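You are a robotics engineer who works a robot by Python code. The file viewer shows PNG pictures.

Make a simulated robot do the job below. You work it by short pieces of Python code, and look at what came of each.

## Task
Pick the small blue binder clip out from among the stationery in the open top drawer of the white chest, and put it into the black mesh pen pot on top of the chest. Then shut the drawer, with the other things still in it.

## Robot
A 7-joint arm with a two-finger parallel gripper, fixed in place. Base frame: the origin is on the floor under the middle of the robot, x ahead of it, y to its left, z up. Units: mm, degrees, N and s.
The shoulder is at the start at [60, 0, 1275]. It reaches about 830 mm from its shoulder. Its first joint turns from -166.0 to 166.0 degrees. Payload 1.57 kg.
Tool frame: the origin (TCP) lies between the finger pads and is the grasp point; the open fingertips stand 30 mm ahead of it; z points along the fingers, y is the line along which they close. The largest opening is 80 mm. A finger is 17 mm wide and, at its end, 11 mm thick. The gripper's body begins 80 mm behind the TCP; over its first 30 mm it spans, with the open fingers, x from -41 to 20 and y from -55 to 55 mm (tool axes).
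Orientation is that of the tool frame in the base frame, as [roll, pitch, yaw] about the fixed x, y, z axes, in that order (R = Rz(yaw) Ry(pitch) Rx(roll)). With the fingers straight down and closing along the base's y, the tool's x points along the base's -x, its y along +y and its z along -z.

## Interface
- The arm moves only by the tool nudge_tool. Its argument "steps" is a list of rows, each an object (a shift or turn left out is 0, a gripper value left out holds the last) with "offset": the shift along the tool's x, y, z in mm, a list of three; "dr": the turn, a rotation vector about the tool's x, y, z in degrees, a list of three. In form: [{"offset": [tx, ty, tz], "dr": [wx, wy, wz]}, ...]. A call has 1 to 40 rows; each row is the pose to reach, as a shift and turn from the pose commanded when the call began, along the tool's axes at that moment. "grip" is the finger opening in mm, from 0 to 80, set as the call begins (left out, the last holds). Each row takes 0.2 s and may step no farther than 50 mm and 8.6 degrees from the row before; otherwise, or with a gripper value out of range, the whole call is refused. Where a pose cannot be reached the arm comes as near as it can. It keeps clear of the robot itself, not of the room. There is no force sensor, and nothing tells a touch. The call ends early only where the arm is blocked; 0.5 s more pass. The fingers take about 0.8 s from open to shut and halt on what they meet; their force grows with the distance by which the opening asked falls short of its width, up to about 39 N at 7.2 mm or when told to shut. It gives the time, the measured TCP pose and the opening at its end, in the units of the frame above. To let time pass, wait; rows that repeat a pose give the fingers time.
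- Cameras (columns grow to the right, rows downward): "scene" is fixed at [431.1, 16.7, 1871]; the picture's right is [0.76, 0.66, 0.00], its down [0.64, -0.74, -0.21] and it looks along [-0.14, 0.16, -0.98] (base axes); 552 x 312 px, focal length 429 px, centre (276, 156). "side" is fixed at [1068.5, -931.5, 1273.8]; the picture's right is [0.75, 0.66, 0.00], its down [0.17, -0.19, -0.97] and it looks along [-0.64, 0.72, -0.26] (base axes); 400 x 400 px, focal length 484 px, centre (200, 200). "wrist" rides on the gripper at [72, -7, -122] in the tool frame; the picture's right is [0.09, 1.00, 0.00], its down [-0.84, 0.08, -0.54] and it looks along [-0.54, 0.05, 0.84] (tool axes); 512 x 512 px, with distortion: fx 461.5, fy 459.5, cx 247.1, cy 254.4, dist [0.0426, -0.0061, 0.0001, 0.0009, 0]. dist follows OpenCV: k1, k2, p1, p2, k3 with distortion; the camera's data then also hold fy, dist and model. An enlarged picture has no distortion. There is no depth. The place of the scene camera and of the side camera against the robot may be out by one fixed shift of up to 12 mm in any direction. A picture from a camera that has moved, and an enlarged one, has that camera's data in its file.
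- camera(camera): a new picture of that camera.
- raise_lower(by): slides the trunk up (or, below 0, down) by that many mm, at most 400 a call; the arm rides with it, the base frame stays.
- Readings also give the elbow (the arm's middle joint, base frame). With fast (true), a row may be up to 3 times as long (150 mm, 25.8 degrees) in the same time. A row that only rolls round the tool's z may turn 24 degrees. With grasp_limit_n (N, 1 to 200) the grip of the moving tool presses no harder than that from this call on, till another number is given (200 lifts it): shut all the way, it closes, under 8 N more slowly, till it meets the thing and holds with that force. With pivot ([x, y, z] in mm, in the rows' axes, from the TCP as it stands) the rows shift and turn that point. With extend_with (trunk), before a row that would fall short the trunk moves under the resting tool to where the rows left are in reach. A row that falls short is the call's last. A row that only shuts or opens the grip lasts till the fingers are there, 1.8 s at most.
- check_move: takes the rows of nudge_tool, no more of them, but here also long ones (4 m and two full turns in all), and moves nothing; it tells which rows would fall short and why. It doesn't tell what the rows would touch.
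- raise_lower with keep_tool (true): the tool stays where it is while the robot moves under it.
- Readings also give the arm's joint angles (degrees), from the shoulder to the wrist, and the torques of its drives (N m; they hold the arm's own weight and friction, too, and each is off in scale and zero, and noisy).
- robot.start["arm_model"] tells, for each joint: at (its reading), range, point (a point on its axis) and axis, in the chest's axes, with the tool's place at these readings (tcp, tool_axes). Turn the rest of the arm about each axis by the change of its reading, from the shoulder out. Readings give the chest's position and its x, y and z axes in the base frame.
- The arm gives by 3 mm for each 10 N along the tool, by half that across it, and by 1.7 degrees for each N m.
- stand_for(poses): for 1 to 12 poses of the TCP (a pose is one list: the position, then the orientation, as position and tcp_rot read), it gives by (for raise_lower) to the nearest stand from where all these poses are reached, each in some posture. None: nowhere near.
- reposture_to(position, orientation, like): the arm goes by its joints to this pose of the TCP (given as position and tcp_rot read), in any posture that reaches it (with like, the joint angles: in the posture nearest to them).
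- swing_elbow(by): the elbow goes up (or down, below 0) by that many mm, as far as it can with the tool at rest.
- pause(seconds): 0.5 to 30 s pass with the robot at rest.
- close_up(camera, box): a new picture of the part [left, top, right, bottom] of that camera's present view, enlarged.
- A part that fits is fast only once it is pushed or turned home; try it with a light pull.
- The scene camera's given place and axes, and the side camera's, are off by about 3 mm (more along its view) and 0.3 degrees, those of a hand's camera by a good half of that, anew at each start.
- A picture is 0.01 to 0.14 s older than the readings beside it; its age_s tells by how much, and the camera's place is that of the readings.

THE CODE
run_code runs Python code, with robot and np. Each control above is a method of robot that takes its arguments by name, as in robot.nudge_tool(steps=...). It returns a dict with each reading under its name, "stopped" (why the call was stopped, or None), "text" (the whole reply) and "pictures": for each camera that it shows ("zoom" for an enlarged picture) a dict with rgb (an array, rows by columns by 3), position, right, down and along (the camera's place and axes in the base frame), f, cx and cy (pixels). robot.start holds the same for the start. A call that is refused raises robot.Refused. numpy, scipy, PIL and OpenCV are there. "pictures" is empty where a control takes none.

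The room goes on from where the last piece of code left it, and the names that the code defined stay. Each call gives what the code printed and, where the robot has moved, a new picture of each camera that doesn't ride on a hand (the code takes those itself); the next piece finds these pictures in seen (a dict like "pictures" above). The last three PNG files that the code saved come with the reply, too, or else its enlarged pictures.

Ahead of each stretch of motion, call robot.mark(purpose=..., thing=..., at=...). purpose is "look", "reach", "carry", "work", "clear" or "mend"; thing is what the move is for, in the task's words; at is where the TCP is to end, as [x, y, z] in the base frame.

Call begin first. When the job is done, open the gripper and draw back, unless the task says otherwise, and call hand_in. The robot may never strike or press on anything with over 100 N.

Request:
begin()

```text
The code runs in /workdir/runs/start0.
clock: 0.0
position: [423.7, -60.8, 1135.9]
tcp_rot: [-180.0, 0.0, -180.0]
finger_gap: 80.5
joint angles: [61.7, 79.7, -66.9, 113.4, 89.3, -115.2, 49.5]
joint torques: [0.12, 7.33, 6.13, 0.28, -0.01, -0.03, 0.02]
elbow: [225.6, -247.8, 1231.5]
trunk travel left (down, up): [-650.0, 340.0]
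chest position: [-1.0, -0.5, 1275.4]
chest axes: [[1.0, 0.0, 0.0], [0.0, 1.0, 0.0], [0.0, 0.0, 1.0]]
at 0 s; pictures: scene, side
```

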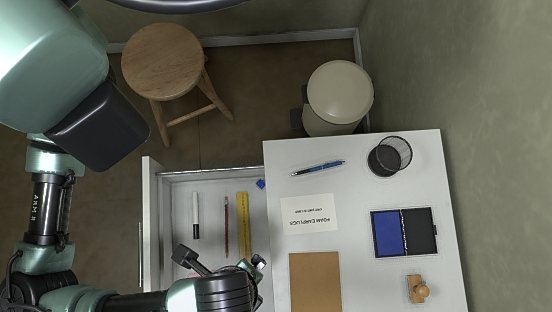

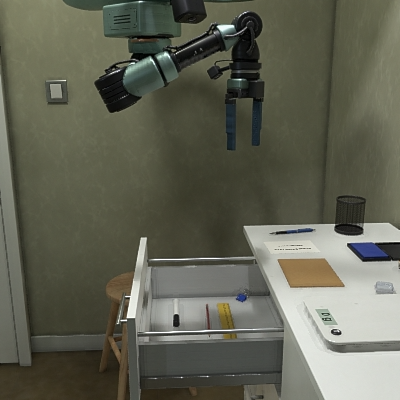

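```python
from PIL import Image
import json
print(robot.start.keys())
print(robot.start['text'])
print(robot.start['arm_model'])
for k,v in robot.start['pictures'].items():
    print(k,{a:b for a,b in v.items() if a!='rgb'})
def sv(p,name,scale=1):
    im=Image.fromarray(p['rgb'].astype('uint8'))
    if scale!=1: im=im.resize((int(im.width*scale),int(im.height*scale)),Image.LANCZOS)
    im.save(name)
r1=robot.close_up(camera='scene',box=[130,130,330,312]); z1=r1['pictures']['zoom']
r2=robot.close_up(camera='side',box=[110,220,310,400]); z2=r2['pictures']['zoom']
w0=robot.camera(camera='wrist')['pictures']['wrist']
print(z1['rgb'].shape,z2['rgb'].shape,{a:b for a,b in w0.items() if a!='rgb'})
sv(z1,'a.png');sv(z2,'b.png');sv(w0,'c.png',2)
```

```text
dict_keys(['stopped', 'text', 'clock', 'position', 'tcp_rot', 'finger_gap', 'joint angles', 'joint torques', 'elbow', 'trunk travel left (down, up)', 'chest position', 'chest axes', 'pictures', 'arm_model'])
clock: 0.0
position: [423.7, -60.8, 1135.9]
tcp_rot: [-180.0, 0.0, -180.0]
finger_gap: 80.5
joint angles: [61.7, 79.7, -66.9, 113.4, 89.3, -115.2, 49.5]
joint torques: [0.12, 7.33, 6.13, 0.28, -0.01, -0.03, 0.02]
elbow: [225.6, -247.8, 1231.5]
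trunk travel left (down, up): [-650.0, 340.0]
chest position: [-1.0, -0.5, 1275.4]
chest axes: [[1.0, 0.0, 0.0], [0.0, 1.0, 0.0], [0.0, 0.0, 1.0]]
{'at': [61.72, 79.68, -66.93, 113.42, 89.32, -115.17, 49.46], 'range': [[-164.0, 164.0], [-66.0, 124.0], [-147.0, 147.0], [2.0, 147.0], [-164.0, 164.0], [-115.0, 115.0], [-172.0, 172.0]], 'point': [[60.0, 0.0, 90.0], [60.0, 0.0, 0.0], [102.0, -78.0, -16.1], [225.3, -248.6, -42.1], [304.9, -202.1, -1.6], [425.0, -61.9, 85.1], [425.0, -61.9, 15.1]], 'axis': [[0.0, 0.0, -1.0], [-0.8806, -0.4738, 0.0], [0.4661, -0.8664, -0.1791], [-0.267, -0.3308, 0.9051], [0.5887, 0.6876, 0.425], [0.7598, -0.6502, -0.0004], [-0.0005, 0.0, -1.0]], 'slides': [False, False, False, False, False, False, False], 'tcp': [424.9, -61.8, -139.9], 'tool_axes': [[-1.0, 0.0003, 0.0005], [0.0003, 1.0, 0.0], [-0.0005, 0.0, -1.0]]}
scene {'position': array([ 431.1,   16.7, 1871. ]), 'right': array([0.7551, 0.6556, 0.    ]), 'down': array([ 0.6411, -0.7384, -0.2092]), 'along': array([-0.1372,  0.158 , -0.9779]), 'f': 428.6, 'cx': 276.0, 'cy': 156.0, 'age_s': 0.028}
wrist {'position': array([ 352.9,  -68.3, 1256.4]), 'right': array([-0.0913,  0.9958, -0.001 ]), 'down': array([0.8365, 0.0772, 0.5424]), 'along': array([ 0.5402,  0.0487, -0.8402]), 'f': 461.5, 'cx': 247.1, 'cy': 254.4, 'fy': 459.5, 'dist': array([ 0.0426, -0.0061,  0.0001,  0.0009,  0.    ]), 'model': 'radial', 'age_s': 0.029}
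side {'position': array([1068.5, -931.5, 1273.8]), 'right': array([0.7474, 0.6644, 0.    ]), 'down': array([ 0.1698, -0.191 , -0.9668]), 'along': array([-0.6423,  0.7226, -0.2555]), 'f': 484.2, 'cx': 200.0, 'cy': 200.0, 'age_s': 0.027}
(312, 552, 3) (400, 400, 3) {'position': array([ 352.9,  -68.3, 1256.4]), 'right': array([-0.0913,  0.9958, -0.001 ]), 'down': array([0.8365, 0.0772, 0.5424]), 'along': array([ 0.5402,  0.0487, -0.8402]), 'f': 461.5, 'cx': 247.1, 'cy': 254.4, 'fy': 459.5, 'dist': array([ 0.0426, -0.0061,  0.0001,  0.0009,  0.    ]), 'model': 'radial', 'age_s': 0.029}
at 0 s; pictures: a.png, b.png, c.png
```

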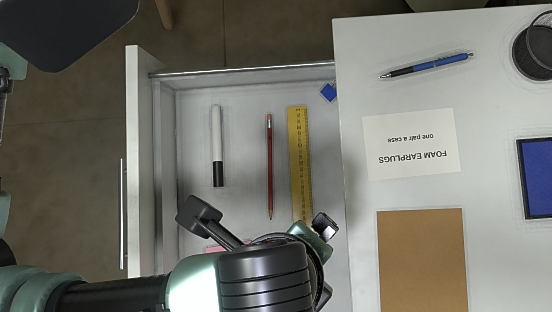

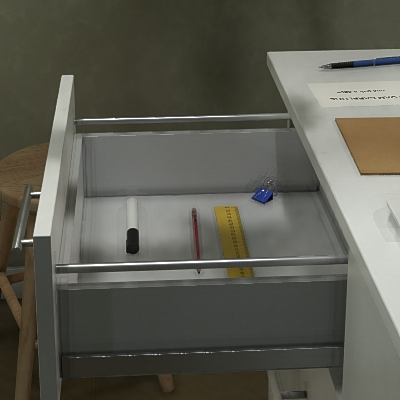

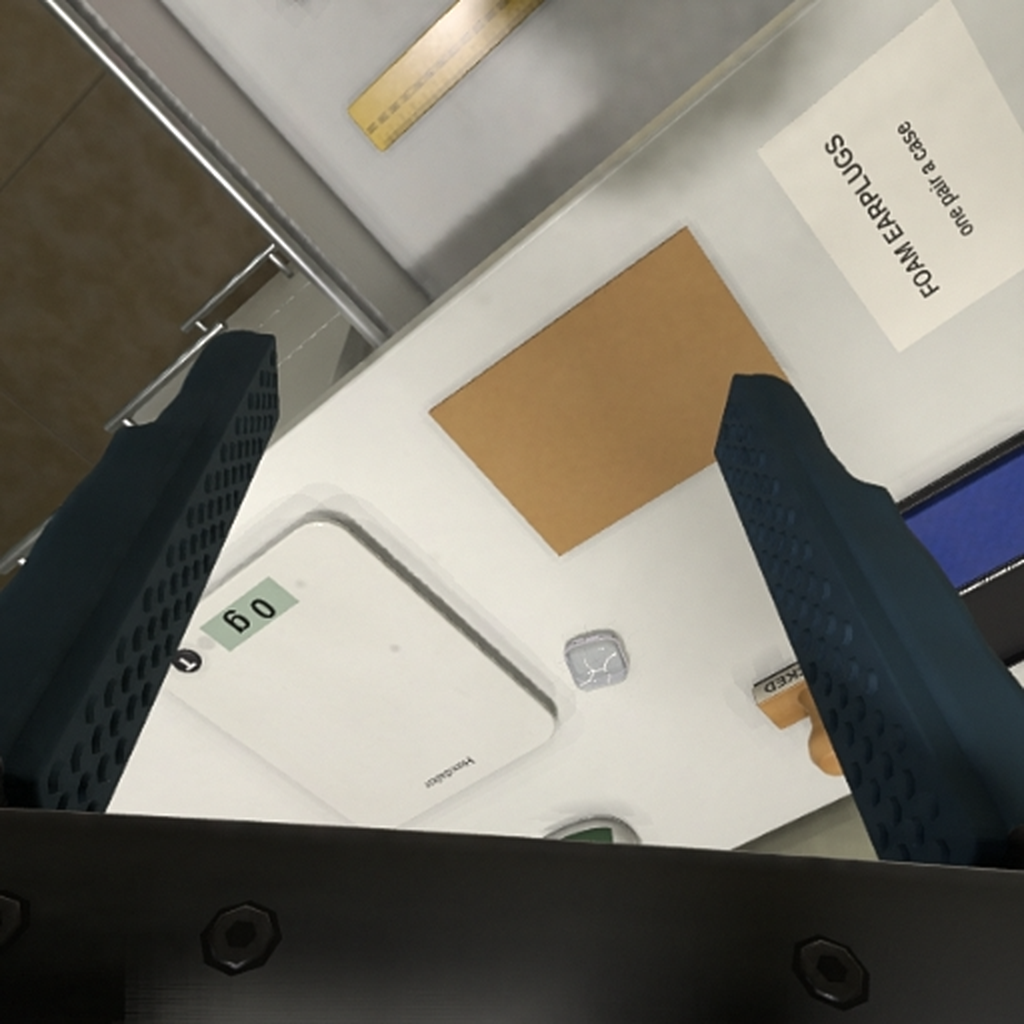

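```python
za=robot.close_up(camera='scene',box=[235,160,285,210])['pictures']['zoom']
zb=robot.close_up(camera='side',box=[217,270,267,320])['pictures']['zoom']
zc=robot.close_up(camera='side',box=[320,185,380,245])['pictures']['zoom']
for z in (za,zb,zc): print(z['rgb'].shape,{a:b for a,b in z.items() if a!='rgb'})
sv(za,'a.png',2);sv(zb,'b.png',2);sv(zc,'c.png',2)
```

```text
(312, 552, 3) {'position': array([ 431.1,   16.7, 1871. ]), 'right': array([0.7551, 0.6556, 0.    ]), 'down': array([ 0.6411, -0.7384, -0.2092]), 'along': array([-0.1372,  0.158 , -0.9779]), 'f': 2674.5, 'cx': 375.8, 'cy': -25.0, 'age_s': 0.028}
(400, 400, 3) {'position': array([1068.5, -931.5, 1273.8]), 'right': array([0.7474, 0.6644, 0.    ]), 'down': array([ 0.1698, -0.191 , -0.9668]), 'along': array([-0.6423,  0.7226, -0.2555]), 'f': 3874.0, 'cx': -136.0, 'cy': -560.0, 'age_s': 0.027}
(400, 400, 3) {'position': array([1068.5, -931.5, 1273.8]), 'right': array([0.7474, 0.6644, 0.    ]), 'down': array([ 0.1698, -0.191 , -0.9668]), 'along': array([-0.6423,  0.7226, -0.2555]), 'f': 3228.3, 'cx': -800.0, 'cy': 100.0, 'age_s': 0.027}
at 0 s; pictures: a.png, b.png, c.png
```

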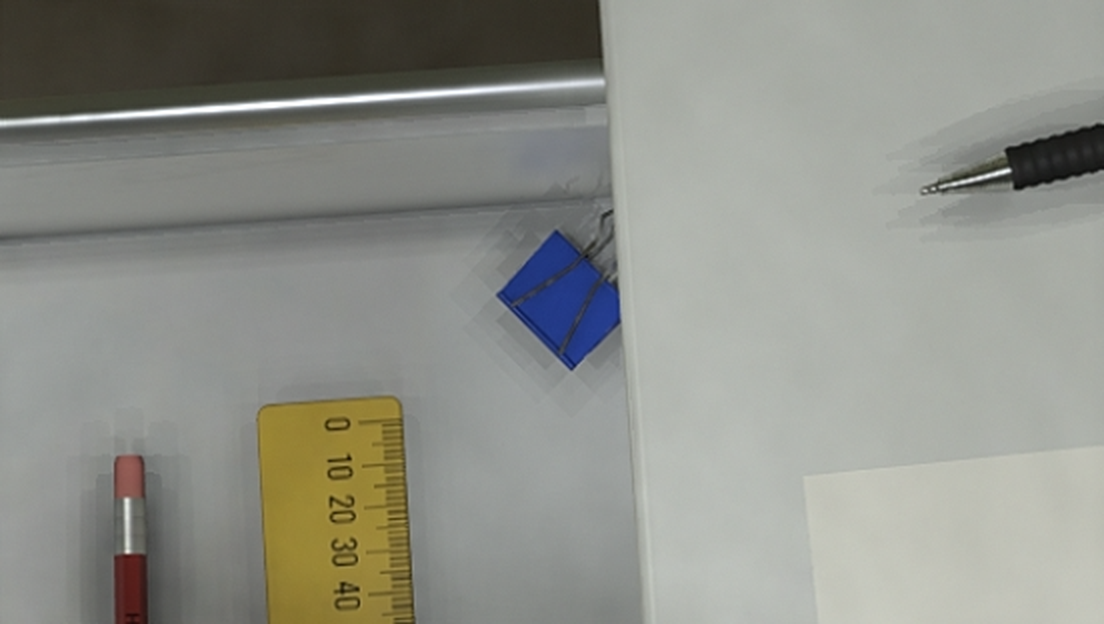

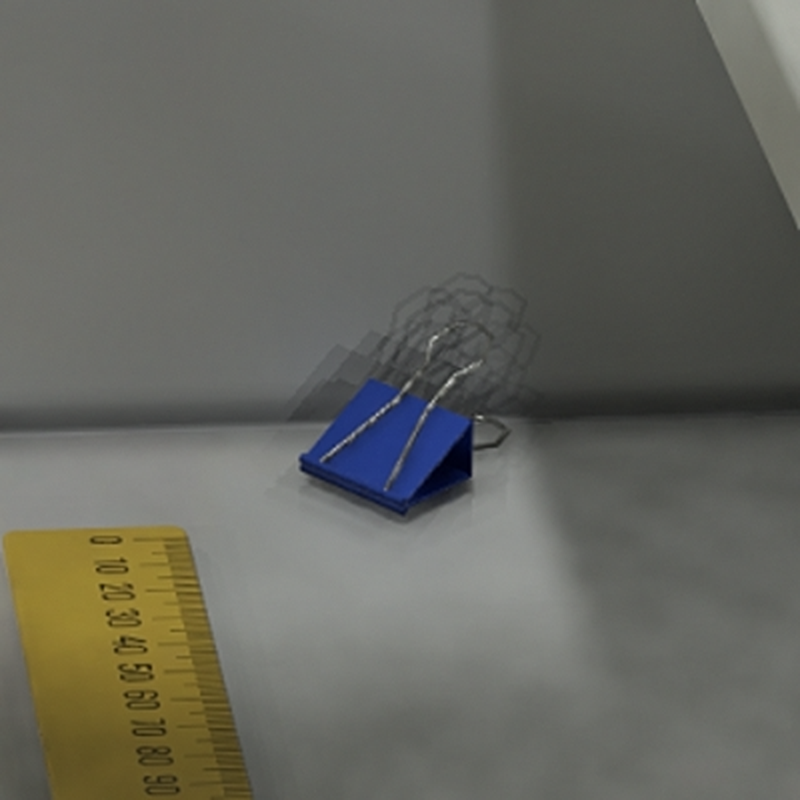

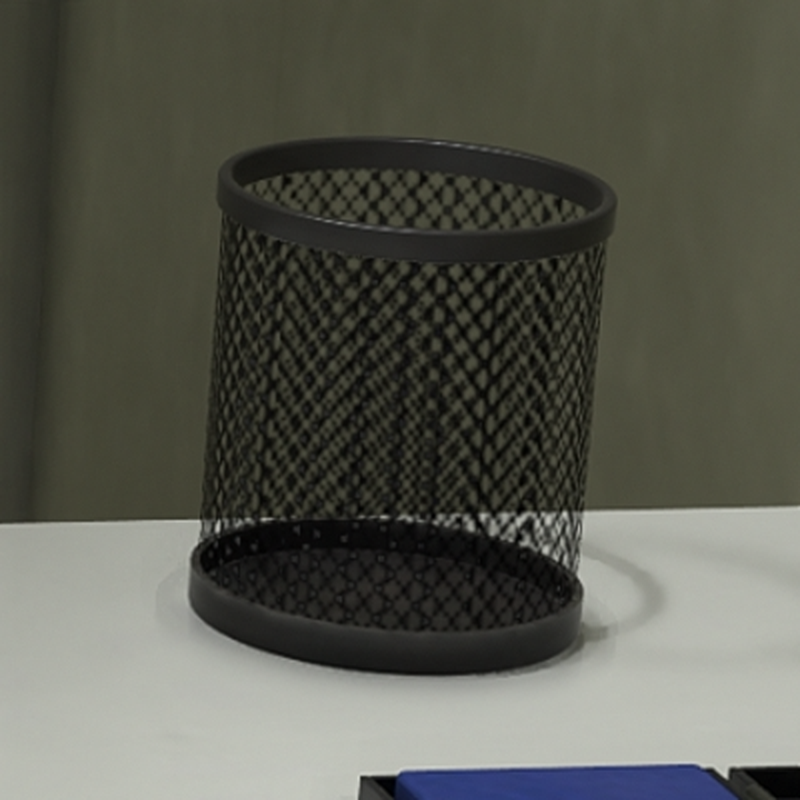

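```python
import cv2
def ray(p,u,v):
    if 'dist' in p and p.get('dist') is not None:
        K=np.array([[p['f'],0,p['cx']],[0,p.get('fy',p['f']),p['cy']],[0,0,1.]])
        x,y=cv2.undistortPoints(np.array([[[u,v]]],float),K,np.array(p['dist'],float))[0,0]
    else:
        x=(u-p['cx'])/p['f'];y=(v-p['cy'])/p.get('fy',p['f'])
    d=np.array(p['along'])+x*np.array(p['right'])+y*np.array(p['down'])
    return np.array(p['position'],float),d/np.linalg.norm(d)
def tri(*obs):
    A=np.zeros((3,3));b=np.zeros(3);rs=[ray(*o) for o in obs]
    for o,d in rs:
        M=np.eye(3)-np.outer(d,d);A+=M;b+=M@o
    X=np.linalg.solve(A,b)
    return X.round(1),[round(float(np.linalg.norm(np.cross(X-o,d))),1) for o,d in rs]
def onz(p,u,v,z):
    o,d=ray(p,u,v);return (o+d*(z-o[2])/d[2]).round(1)
def proj(p,X):
    X=np.atleast_2d(np.array(X,float))-p['position']
    x=X@p['right']/(X@p['along']);y=X@p['down']/(X@p['along'])
    if 'dist' in p and p.get('dist') is not None:
        k1,k2,p1,p2,k3=p['dist'];r2=x*x+y*y;s=1+k1*r2+k2*r2*r2+k3*r2**3
        x,y=x*s+2*p1*x*y+p2*(r2+2*x*x),y*s+p1*(r2+2*y*y)+2*p2*x*y
    return np.stack([p['cx']+p['f']*x,p['cy']+p.get('fy',p['f'])*y],1)
print('mouthL',tri((za,249,147.5),(zb,151,229)))
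print('mouthR',tri((za,286,185),(zb,204,251.5)))
print('backL',tri((za,278,115.5),(zb,185,190)))
print('ruler L',tri((za,129,202.5),(zb,2,266)))
print('ruler R',tri((za,200,198),(zb,94,263)))
print('chest corner',tri((z1,332,18),(z2,267,52)))
print('pen tip',tri((z1,380,77),(z2,319,68)))
print('paper c',tri((z1,362,116),(z2,307,83)))
print('cork c',tri((z1,376,210),(z2,335,118)))
print('front far top in',tri((z1,137,45),(z2,74,75)))
print('front far top out',tri((z1,125,45),(z2,62,75)))
print('pencil tip',tri((z1,270.5,220),(z2,198.5,274)))
print('marker',tri((z1,218,186),(z2,132,251)))
print('rail front',tri((z1,150,75),(z2,75,122)))
print('handle far',tri((z1,121,159),(z2,26,186)))
print('handle near',tri((z1,121,269),(z2,16,249)))
zd=robot.close_up(camera='scene',box=[355,120,425,190])['pictures']['zoom']
ze=robot.close_up(camera='side',box=[100,225,200,400])['pictures']['zoom']
zf=robot.close_up(camera='scene',box=[125,145,275,312])['pictures']['zoom']
sv(zd,'a.png',2);sv(ze,'b.png',2.5);sv(zf,'c.png',2.5)
```

```text
mouthL (array([269.8, 119.5, 623.5]), [5.3, 5.3])
mouthR (array([295. , 117.8, 623.4]), [5.7, 5.7])
backL (array([271.1, 138.8, 632.6]), [5.1, 5.1])
ruler L (array([244.3,  63.4, 621.3]), [5.5, 5.5])
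ruler R (array([268.3,  86.9, 621.6]), [5.6, 5.6])
chest corner (array([236.2, 196.4, 823.9]), [4.3, 4.3])
pen tip (array([345.8, 174.5, 828.6]), [3.0, 3.0])
paper c (array([363.9, 116. , 826.1]), [4.3, 4.3])
cork c (array([464.2,  29.9, 827.1]), [4.5, 4.5])
front far top in (array([ 40.3, -20. , 799.4]), [5.5, 5.5])
front far top out (array([ 26.8, -31.7, 799.4]), [5.5, 5.5])
pencil tip (array([349. , -94. , 621.7]), [5.0, 5.0])
marker (array([ 245.9, -110.1,  622.8]), [5.4, 5.4])
rail front (array([ 66.4, -43.5, 738.5]), [5.0, 5.0])
handle far (array([ 111.1, -173.3,  696.6]), [3.6, 3.6])
handle near (array([ 230.6, -290.5,  696.1]), [6.0, 6.0])
at 0 s; pictures: a.png, b.png, c.png
```

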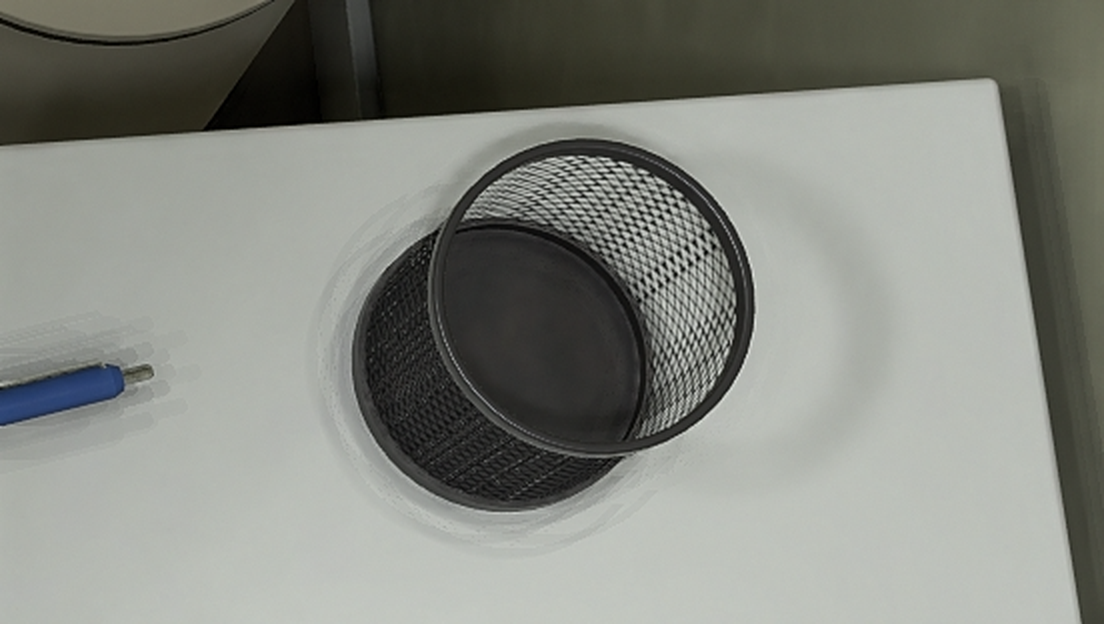

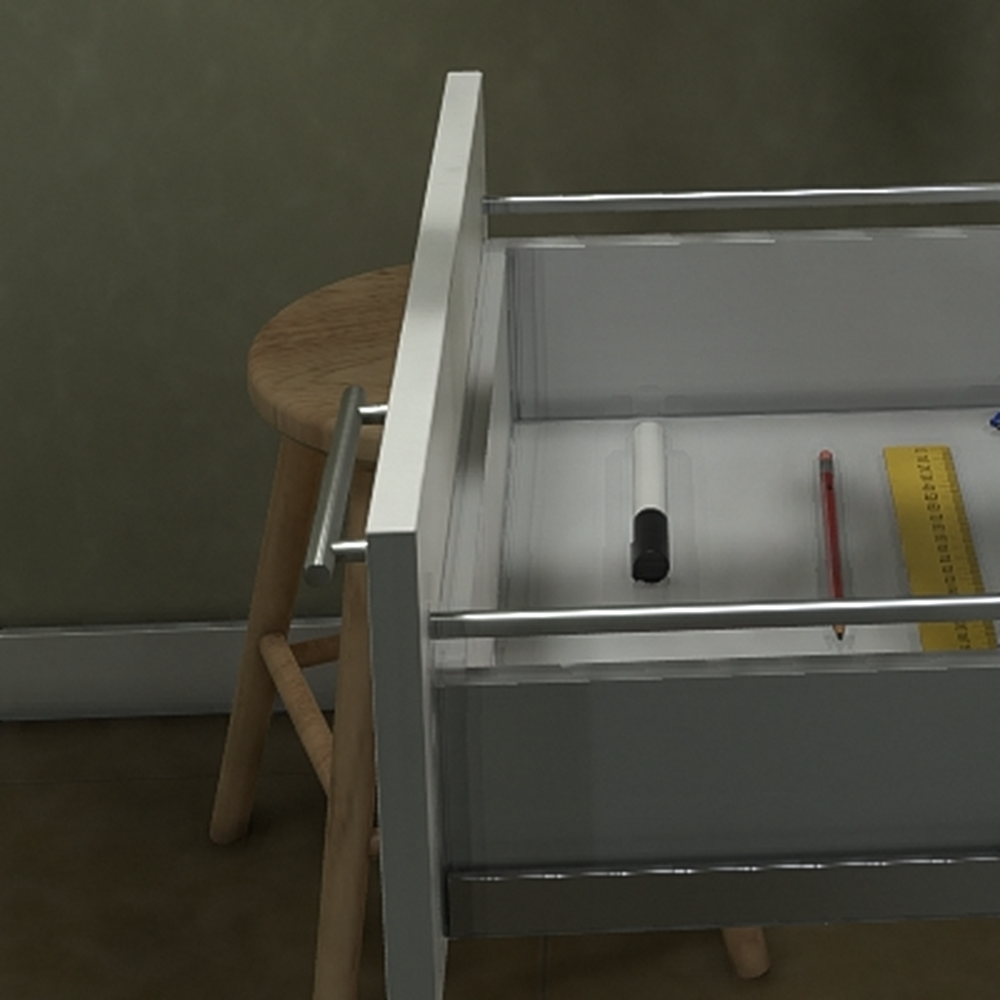

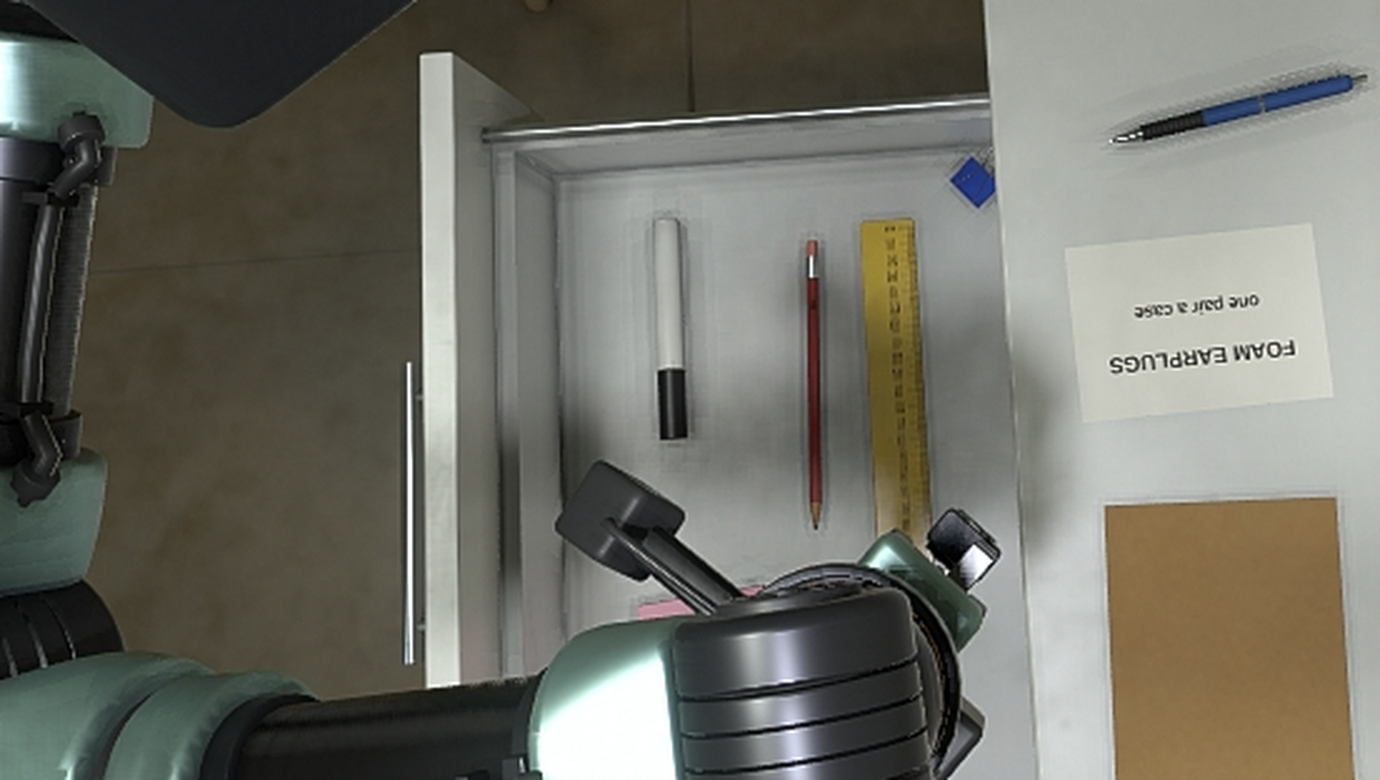

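```python
zg=robot.close_up(camera='side',box=[165,0,325,160])['pictures']['zoom']
zh=robot.close_up(camera='side',box=[240,215,400,375])['pictures']['zoom']
zi=robot.close_up(camera='scene',box=[255,180,475,312])['pictures']['zoom']
sv(zg,'a.png',2.5);sv(zh,'b.png',2.5);sv(zi,'c.png',2.5)
```

```text
at 0 s; pictures: a.png, b.png, c.png
```

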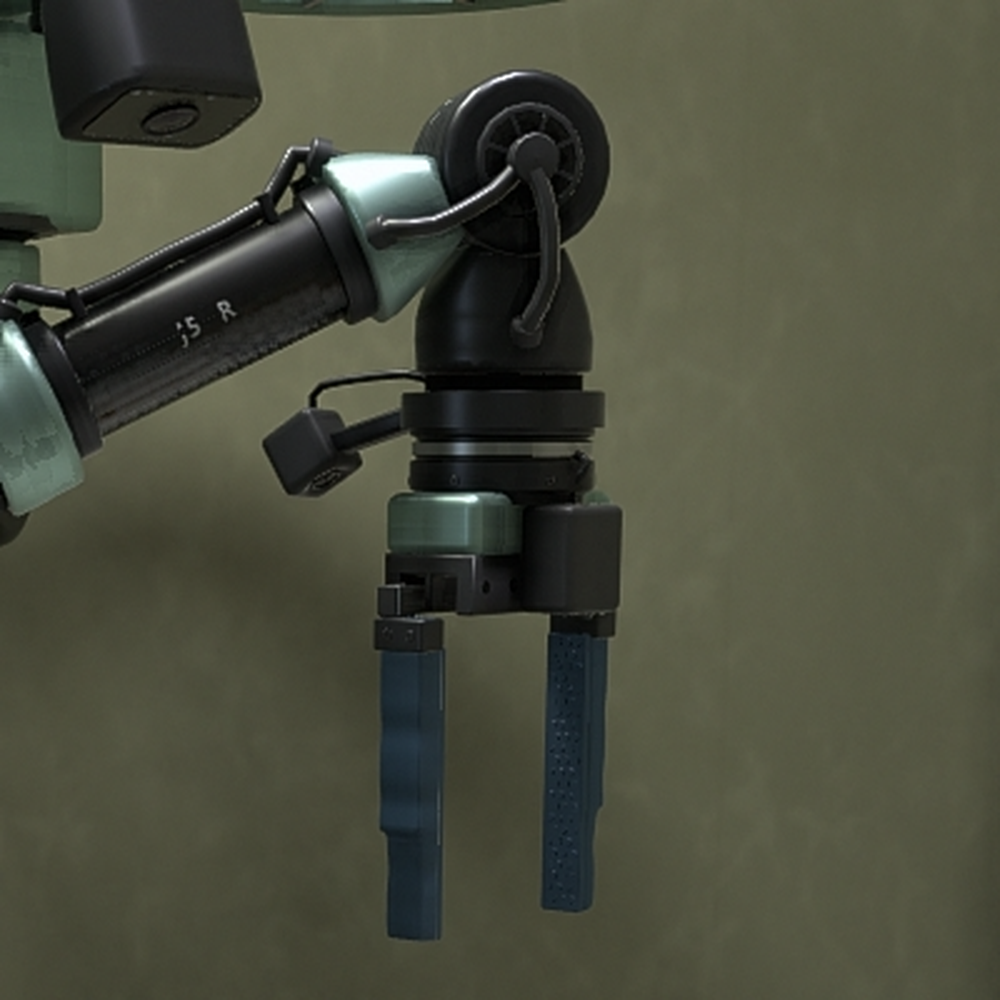

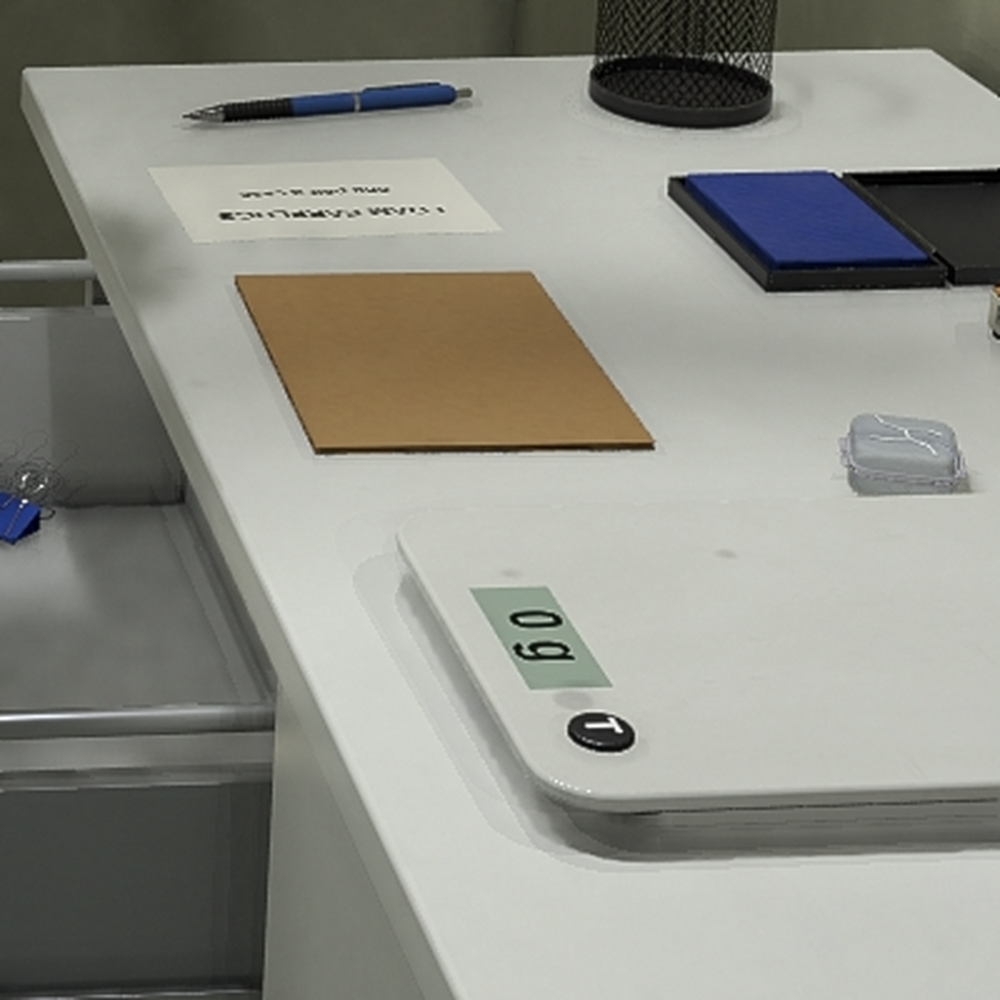

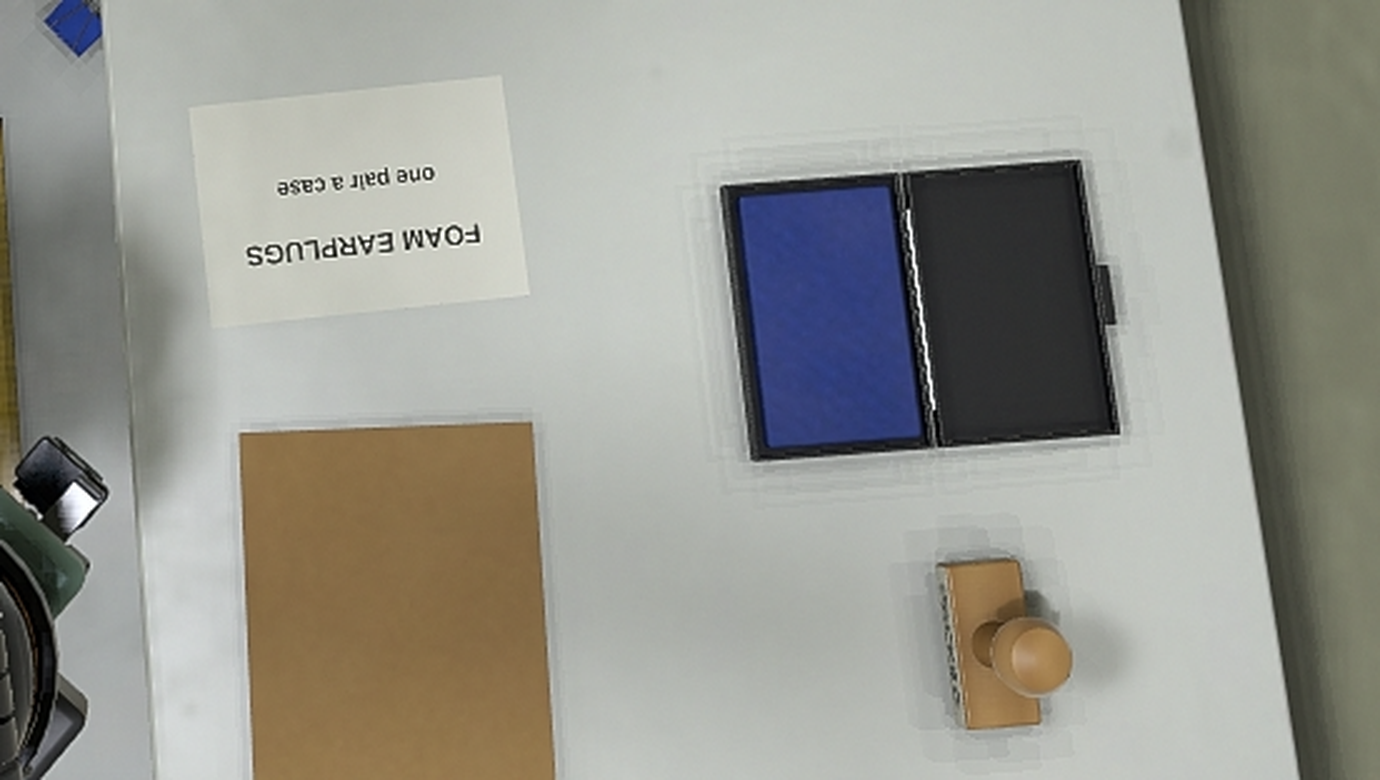

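```python
from scipy.optimize import least_squares
from scipy.spatial.transform import Rotation as Rot
for z in (za,zd,zf,zi,z1): z['cam']='scene'
for z in (zb,zc,ze,zg,zh,z2): z['cam']='side'
def tagw(p,r):
    p['cam']='wrist';p['Rt']=Rot.from_euler('xyz',r['tcp_rot'],degrees=True).as_matrix();return p
tagw(w0,robot.start)
OB={
'pA':[(zi,189/2.5,108/2.5),(zh,147/2.5,168/2.5)],
'pB':[(zi,500/2.5,75/2.5),(zh,437/2.5,158/2.5)],
'pC':[(zi,213/2.5,328/2.5),(zh,194/2.5,243/2.5),(w0,757/2,151/2)],
'pD':[(zi,529/2.5,294/2.5),(zh,502/2.5,231/2.5),(w0,900/2,353/2)],
'cA':[(zi,240/2.5,434/2.5),(zh,236/2.5,276/2.5),(w0,688/2,227/2)],
'cB':[(zi,532/2.5,422/2.5),(zh,531/2.5,272/2.5)],
'cC':[(zh,316/2.5,447/2.5),(w0,429/2,411/2)],
'cD':[(zh,654/2.5,443/2.5),(w0,561/2,555/2)],
'T':[(zh,600/2.5,728/2.5),(w0,186/2,660/2)],
'mL':[(za,249,147.5),(zb,151,229)],
'mR':[(za,286,185),(zb,204,251.5)],
'bL':[(za,278,115.5),(zb,185,190)],
'rL':[(za,129,202.5),(zb,2,266)],
'rR':[(za,200,198),(zb,94,263)],
'fo':[(zf,420/2.5,54/2.5),(ze,448/2.5,72/2.5)],
'fi':[(zf,452/2.5,53/2.5),(ze,481/2.5,72/2.5)],
'ptip':[(zf,816/2.5,529/2.5),(ze,841/2.5,640/2.5)],
'hfar':[(zf,409/2.5,363/2.5),(ze,353/2.5,394/2.5)],
'hnear':[(zf,409/2.5,663/2.5),(ze,318/2.5,574/2.5)],
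'pen':[(zf,1110/2.5,143/2.5),(zh,182/2.5,117/2.5)],
'backcorner':[(zd,997/2,78/2),(zh,932/2.5,49/2.5)],
'potrim':[(zd,592/2,296/2),(zc,418/2,185/2)],
'corner':[(z1,332,18),(zh,24/2.5,68/2.5)],
'floorcorner':[(zf,556/2.5,180/2.5),(ze,517/2.5,420/2.5)],
'rail':[(zf,484/2.5,135/2.5),(ze,486/2.5,206/2.5)],
}
KN=[(np.array([423.7,-60.8-45.7,1105.9]),zg,414/2.5,938/2.5),(np.array([423.7,-60.8+45.7,1105.9]),zg,567/2.5,909/2.5)]
CP=np.zeros(21)
def corr(p,c=None):
    c=CP if c is None else c
    q=dict(p)
    if p['cam']=='scene': t=c[0:3]+c[18:21];w=c[3:6]
    elif p['cam']=='side': t=c[6:9]+c[18:21];w=c[9:12]
    else: t=p['Rt']@c[12:15];w=p['Rt']@c[15:18]
    R=Rot.from_rotvec(np.radians(w)).as_matrix()
    q['position']=np.array(p['position'])+t
    for k in('right','down','along'):q[k]=R@np.array(p[k])
    return q
def BA(verbose=True):
    global CP,PT
    names=list(OB);X0=np.array([tri(*OB[n])[0] for n in names])
    sig=np.array([3,3,4,.3,.3,.3, 3,3,3,.3,.3,.3, 1.7,1.7,1.7,.2,.2,.2, 6,6,6])
    def res(x):
        c=x[:21];X=x[21:].reshape(-1,3);r=list(c/sig);cache={}
        for n,P in zip(names,X):
            for p,u,v in OB[n]:
                if id(p) not in cache: cache[id(p)]=corr(p,c)
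                q=cache[id(p)];d=np.linalg.norm(P-q['position'])
                s=max(0.7,0.6*q['f']/d)
                r+=list((proj(q,P)[0]-[u,v])/s)
        for P,p,u,v in KN:
            q=corr(p,c);d=np.linalg.norm(P-q['position'])
            r+=list((proj(q,P)[0]-[u,v])/(1.0*q['f']/d))
        return np.array(r)
    s=least_squares(res,np.r_[CP,X0.ravel()],loss='soft_l1')
    CP=s.x[:21];PT=dict(zip(names,s.x[21:].reshape(-1,3)))
    if verbose:
        print(CP.round(2),s.cost)
        for n in names: print(n,PT[n].round(1),tri(*[(corr(p),u,v) for p,u,v in OB[n]])[1])
BA()
```

```text
[-0.39 -0.23 -2.02  0.41 -0.19 -0.11  0.56 -0.37  0.38 -0.14  0.11  0.02
  0.63 -0.29  0.3   0.04  0.1  -0.02  0.67 -2.57 -2.8 ] 5.4326184599087135
pA [365.4 117.5 819.8] [0.0, 0.0]
pB [454.2 212.7 819.7] [0.2, 0.2]
pC [431.2  55.7 819.5] [0.3, 0.2, 0.2]
pD [519.7 150.6 819.8] [0.2, 0.3, 0.1]
cA [466.6  31.5 821.7] [0.2, 0.1, 0.2]
cB [552.7 111.8 821.9] [0.0, 0.0]
cC [573.3 -83.3 821. ] [0.1, 0.1]
cD [659.4  -2.2 820.6] [0.0, 0.0]
T [ 745.8 -219.   837.2] [0.0, 0.0]
mL [269.8 123.  616.3] [0.0, 0.0]
mR [295.1 121.4 616.2] [0.4, 0.4]
bL [271.1 142.4 625.6] [0.2, 0.2]
rL [244.2  66.8 614.1] [0.0, 0.0]
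rR [268.3  90.3 614.4] [0.3, 0.3]
fo [ 27.3 -30.  793.2] [0.1, 0.1]
fi [ 39.9 -18.2 793. ] [0.2, 0.2]
ptip [349.5 -90.4 614.3] [0.0, 0.0]
hfar [ 111.8 -169.8  687.5] [0.4, 0.4]
hnear [ 230.7 -288.4  686.8] [0.6, 0.6]
pen [346.2 174.4 824.4] [1.0, 1.0]
backcorner [556.8 517.8 818.8] [0.2, 0.2]
potrim [501.  355.6 917.8] [0.2, 0.2]
corner [237.  199.5 818.6] [0.4, 0.4]
floorcorner [ 82.2 -39.  615.7] [0.0, 0.0]
rail [ 66.  -41.9 732.4] [0.5, 0.5]
at 0 s; pictures: none, as the robot has not moved
```

```python
O=np.array([237.0,199.5,0]);
def setframe(a):
    global U,V,RC
    a=np.radians(a);U=np.array([np.cos(a),np.sin(a),0]);V=np.array([np.sin(a),-np.cos(a),0]);RC=np.array([U,V,[0,0,1]])
setframe(44.9)
def C(X): return ((np.array(X,float)-O)@RC.T).round(1)
def B(c): return np.array(c,float)@RC+O
for n in PT: print(n,C(PT[n]))
ca,cb,cf,ci,ch,ce,c2=[corr(z) for z in (za,zb,zf,zi,zh,ze,z2)]
print('edge',[C(onz(ca,u/2,v/2,819.5)) for u,v in[(598,2),(643,622)]],[C(onz(ci,u/2.5,v/2.5,819.5)) for u,v in[(102,2),(152,778)]], C(onz(corr(w0),800/2,15/2,819.5)),C(onz(corr(w0),290/2,430/2,819.5)))
for z in (611,613,615):
    print(z,'wall foot scene',[C(onz(ca,u/2,v/2,z)) for u,v in[(5,243),(300,221),(600,199)]],'side',[C(onz(cb,u/2,v/2,z)) for u,v in[(5,432),(250,424),(790,413)]])
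print('wall top',[C(onz(ca,u/2,v/2,z)) for u,v,z in[(5,165,710),(600,125,710),(600,103,710)]])
print('rail',[C(onz(ca,u/2,v/2,z)) for u,v,z in[(5,122,732),(600,80,732),(600,60,732),(600,100,732)]])
def onv(p,u,v,vv):
    o,d=ray(p,u,v);t=(vv-(o-O)@V)/(d@V);return C(o+t*d)
def onu(p,u,v,uu):
    o,d=ray(p,u,v);t=(uu-(o-O)@U)/(d@U);return C(o+t*d)
print('wall top side',onv(ce,900/2.5,240/2.5,56),onv(ce,900/2.5,193/2.5,50))
print('back wall',C(onz(ch,183/2.5,505/2.5,613)))
print('top thickness',onv(ch,22/2.5,108/2.5,0))
print('near front top',C(onz(ce,368/2.5,533/2.5,793)),C(onz(ce,415/2.5,533/2.5,793)))
print('clip back R', onz(cb,472/2,478/2,613), onz(cb,408/2,514/2,613),onz(cb,300/2,470/2,613),'handle tip',onz(cb,510/2,432/2,613.5))
zj=robot.close_up(camera='side',box=[215,225,295,345])['pictures']['zoom'];zj['cam']='side'
sv(zj,'a.png',2.5)
```

```text
pA [ 33.1 148.7 819.8]
pB [163.2 144.  819.7]
pC [ 36.1 238.9 819.5]
pD [165.7 234.2 819.8]
cA [ 44.  281.1 821.7]
cB [161.7 285.  821.9]
cC [ 38.6 437.7 821. ]
cD [156.8 441.  820.6]
T [ 65.  655.5 837.2]
mL [-30.7  77.3 616.3]
mR [-14.   96.4 616.2]
bL [-16.2  64.5 625.6]
rL [-88.6  99.1 614.1]
rR [-54.9  99.4 614.4]
fo [-310.5   14.5  793.2]
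fi [-293.3   15.1  793. ]
ptip [-125.   284.8  614.3]
hfar [-349.3  173.2  687.5]
hnear [-348.8  341.2  686.8]
pen [ 59.7  94.9 824.4]
backcorner [4.512e+02 3.000e-01 8.188e+02]
potrim [297.2  75.7 917.8]
corner [ -0.    0.  818.6]
floorcorner [-278.    59.6  615.7]
rail [-291.5   50.3  732.4]
edge [array([ -1.1,  50.8, 819.5]), array([-3.000e-01,  1.746e+02,  8.195e+02])] [array([  0. , 101.8, 819.5]), array([-4.000e-01,  4.100e+02,  8.195e+02])] [  1.1 198.4 819.5] [3.000e-01 5.028e+02 8.195e+02]
611 wall foot scene [array([-146.6,   55.9,  611. ]), array([-76.6,  55.5, 611. ]), array([ -5.3,  55.2, 611. ])] side [array([-84. ,  52.1, 611. ]), array([-37.2,  51.7, 611. ]), array([ 65.9,  53.5, 611. ])]
613 wall foot scene [array([-146.4,   56.3,  613. ]), array([-76.6,  55.9, 613. ]), array([ -5.2,  55.5, 613. ])] side [array([-84.4,  56.2, 613. ]), array([-37.8,  55.8, 613. ]), array([ 65. ,  57.6, 613. ])]
615 wall foot scene [array([-146.2,   56.6,  615. ]), array([-76.3,  56.2, 615. ]), array([ -5.2,  55.8, 615. ])] side [array([-84.7,  60.3, 615. ]), array([-38.3,  59.8, 615. ]), array([ 64.2,  61.7, 615. ])]
wall top [array([-133.8,   55.4,  710. ]), array([ -3.3,  55.6, 710. ]), array([ -3. ,  50.7, 710. ])]
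rail [array([-130.8,   50.1,  732. ]), array([ -2.5,  49.8, 732. ]), array([ -2.2,  45.4, 732. ]), array([ -2.7,  54.2, 732. ])]
wall top side [-77.   56.  710.1] [-76.5  50.  733.9]
back wall [ 73.9  58.1 613. ]
top thickness [-2.000e-01  0.000e+00  7.982e+02]
near front top [-308.8  504.3  793. ] [-292.3  505.4  793. ]
clip back R [294.5 142.9 613. ] [294.3 123.3 613. ] [268.4 124.4 613. ] handle tip [289.1 162.2 613.5]
at 0 s; pictures: a.png
```

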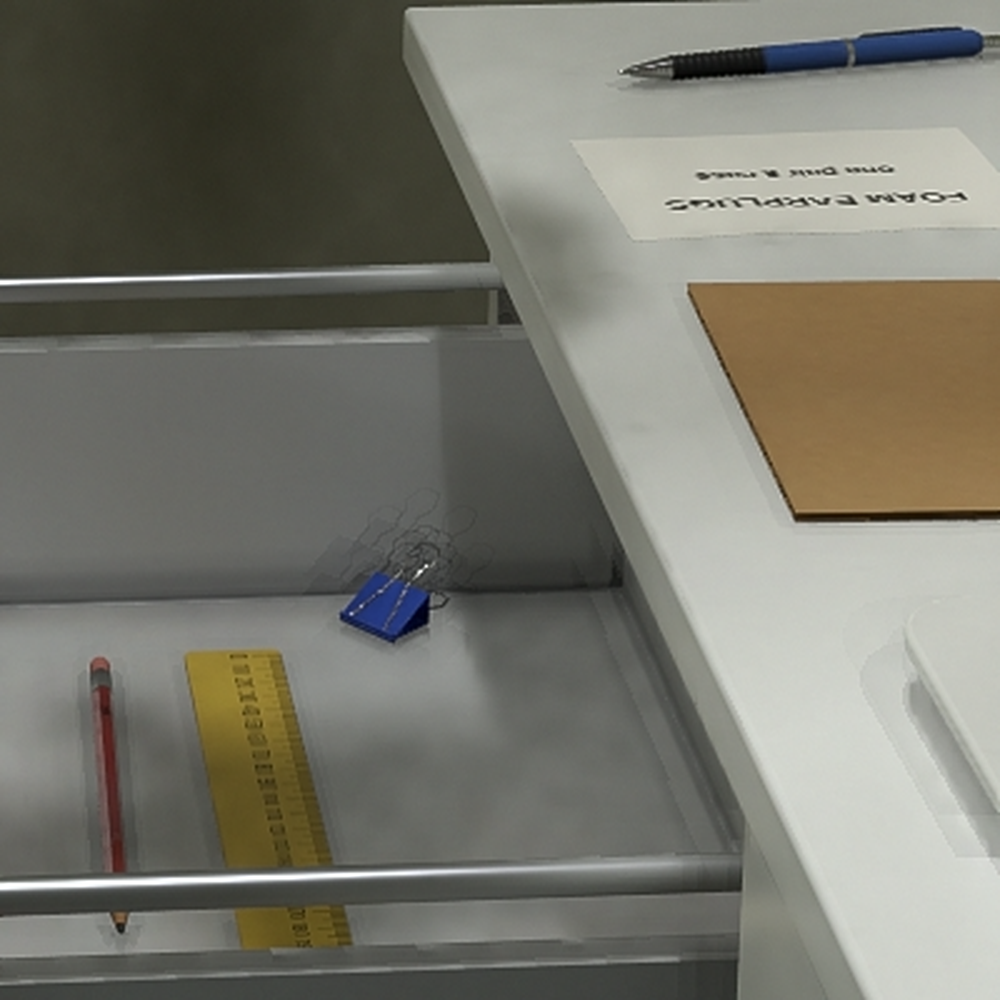

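```python
def boxpts(lo,hi,st=3):
    ax=[np.linspace(l,h,max(2,int((h-l)/st)+1)) for l,h in zip(lo,hi)]
    G=np.stack(np.meshgrid(*ax,indexing='ij'),-1).reshape(-1,3)
    m=((np.isclose(G,lo))|(np.isclose(G,hi))).any(1);return G[m]
def cyl(r,z0,z1):
    a=np.linspace(0,2*np.pi,48);return np.array([[r*np.cos(t),r*np.sin(t),z] for t in a for z in np.arange(z0,z1+1,4)])
sph=np.random.RandomState(0).randn(800,3);sph/=np.linalg.norm(sph,axis=1)[:,None]
def grip_model(g):
    M={}
    for s,n in((1,'f+'),(-1,'f-')):
        P=np.vstack([boxpts([-8.5,g/2,-8],[8.5,g/2+11,30]),boxpts([-8.5,g/2,-70],[8.5,g/2+15,-8]),boxpts([-10,g/2,-80],[10,g/2+16,-70])]);M[n]=P*[1,s,1]
    M['body']=boxpts([-20,-40,-125],[20,40,-80]);M['motor']=boxpts([-41,-20,-122],[-15,20,-80])
    M['flange']=np.vstack([cyl(36,-162,-122),cyl(32,-200,-162)]);M['wrist']=sph*50+[0,0,-225]
    M['cam']=sph*26+[76,-7,-132]
    return M
def sdbox(P,lo,hi):
    lo=np.array(lo,float);hi=np.array(hi,float);q=np.abs(P-(lo+hi)/2)-(hi-lo)/2
    return np.linalg.norm(np.maximum(q,0),axis=1)+np.minimum(q.max(1),0)
def env(P,du=0):
    P=(P-O)@RC.T
    return {'top':sdbox(P,[-1,0,797],[452,1100,820]),'wall':sdbox(P,[-293+du,42,600],[80+du,56,711]),
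     'rail':np.hypot(P[:,1]-50,P[:,2]-733)-5+np.maximum(0,-293+du-P[:,0]),'front':sdbox(P,[-311+du,14,580],[-292+du,506,794]),
     'floor':sdbox(P,[-293+du,42,590],[80+du,480,613])}
def clear(pos,R,g,du=0,n=5):
    out=[]
    for k,P in grip_model(g).items():
        for e,d in env(P@R.T+pos,du).items(): out.append((round(float(d.min()),1),k,e))
    return sorted(out)[:n]
def Rgrasp(t,head):
    h=np.array([np.cos(np.radians(head)),np.sin(np.radians(head)),0]);t=np.radians(t)
    z=h*np.sin(t)+np.array([0,0,-np.cos(t)]);x=-h*np.cos(t)+np.array([0,0,-np.sin(t)])
    return np.column_stack([x,np.cross(z,x),z])
for t in(12,14,16,18,20):
    R=Rgrasp(t,86.5);tip=np.array([284.2,128.5,613.8+8.5*np.sin(np.radians(t))]);pos=tip-30*R[:,2]
    print(t,pos.round(1),clear(pos,R,32,n=8))
zk=robot.close_up(camera='scene',box=[160,235,290,312])['pictures']['zoom'];zk['cam']='scene'
im=Image.fromarray(zk['rgb']).resize((1380,780),Image.LANCZOS);a=np.array(im)
R0=Rot.from_euler('xyz',robot.start['tcp_rot'],degrees=True).as_matrix();p0=np.array(robot.start['position'])
def drawbox(a,cam,lo,hi,R,p,s,col):
    import itertools
    cs=np.array(list(itertools.product(*zip(lo,hi))),float);px=proj(cam,cs@R.T+p)*s
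    for i in range(8):
        for j in range(i):
            if (cs[i]!=cs[j]).sum()==1: cv2.line(a,tuple(px[i].round().astype(int)),tuple(px[j].round().astype(int)),col,1)
b=np.array(Image.fromarray(zg['rgb']).resize((1000,1000),Image.LANCZOS))
for img,cam in((a,corr(zk)),(b,corr(zg))):
    drawbox(img,cam,[-20,-40,-125],[20,40,-80],R0,p0,2.5,(255,0,0));drawbox(img,cam,[-41,-20,-122],[-15,20,-80],R0,p0,2.5,(255,255,0))
    drawbox(img,cam,[-8.5,40.2,-8],[8.5,51.2,30],R0,p0,2.5,(0,255,0));drawbox(img,cam,[-8.5,-51.2,-8],[8.5,-40.2,30],R0,p0,2.5,(0,255,0))
Image.fromarray(a).save('a.png');Image.fromarray(b).save('b.png')
```

```text
12 [283.8 122.3 644.9] [(0.8, 'f+', 'floor'), (0.8, 'f-', 'floor'), (1.7, 'body', 'rail'), (1.9, 'f+', 'wall'), (2.3, 'motor', 'rail'), (8.1, 'flange', 'top'), (14.9, 'f+', 'rail'), (15.5, 'body', 'wall')]
14 [283.8 121.3 645. ] [(0.8, 'f+', 'floor'), (0.8, 'f-', 'floor'), (1.9, 'f+', 'wall'), (4.4, 'body', 'rail'), (4.9, 'motor', 'rail'), (12.7, 'flange', 'top'), (16.3, 'body', 'wall'), (17.4, 'f+', 'rail')]
16 [283.7 120.2 645. ] [(0.8, 'f+', 'floor'), (0.8, 'f-', 'floor'), (2.0, 'f+', 'wall'), (6.9, 'body', 'rail'), (7.6, 'motor', 'rail'), (17.1, 'body', 'wall'), (17.3, 'flange', 'top'), (19.9, 'f+', 'rail')]
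18 [283.6 119.2 645. ] [(0.8, 'f+', 'floor'), (0.8, 'f-', 'floor'), (2.1, 'f+', 'wall'), (9.5, 'body', 'rail'), (10.3, 'motor', 'rail'), (17.9, 'body', 'wall'), (21.9, 'flange', 'top'), (22.4, 'f+', 'rail')]
20 [283.6 118.3 644.9] [(0.8, 'f+', 'floor'), (0.8, 'f-', 'floor'), (2.1, 'f+', 'wall'), (12.2, 'body', 'rail'), (13.1, 'motor', 'rail'), (18.9, 'body', 'wall'), (25.0, 'f+', 'rail'), (26.1, 'motor', 'wall')]
at 0 s; pictures: a.png, b.png
```

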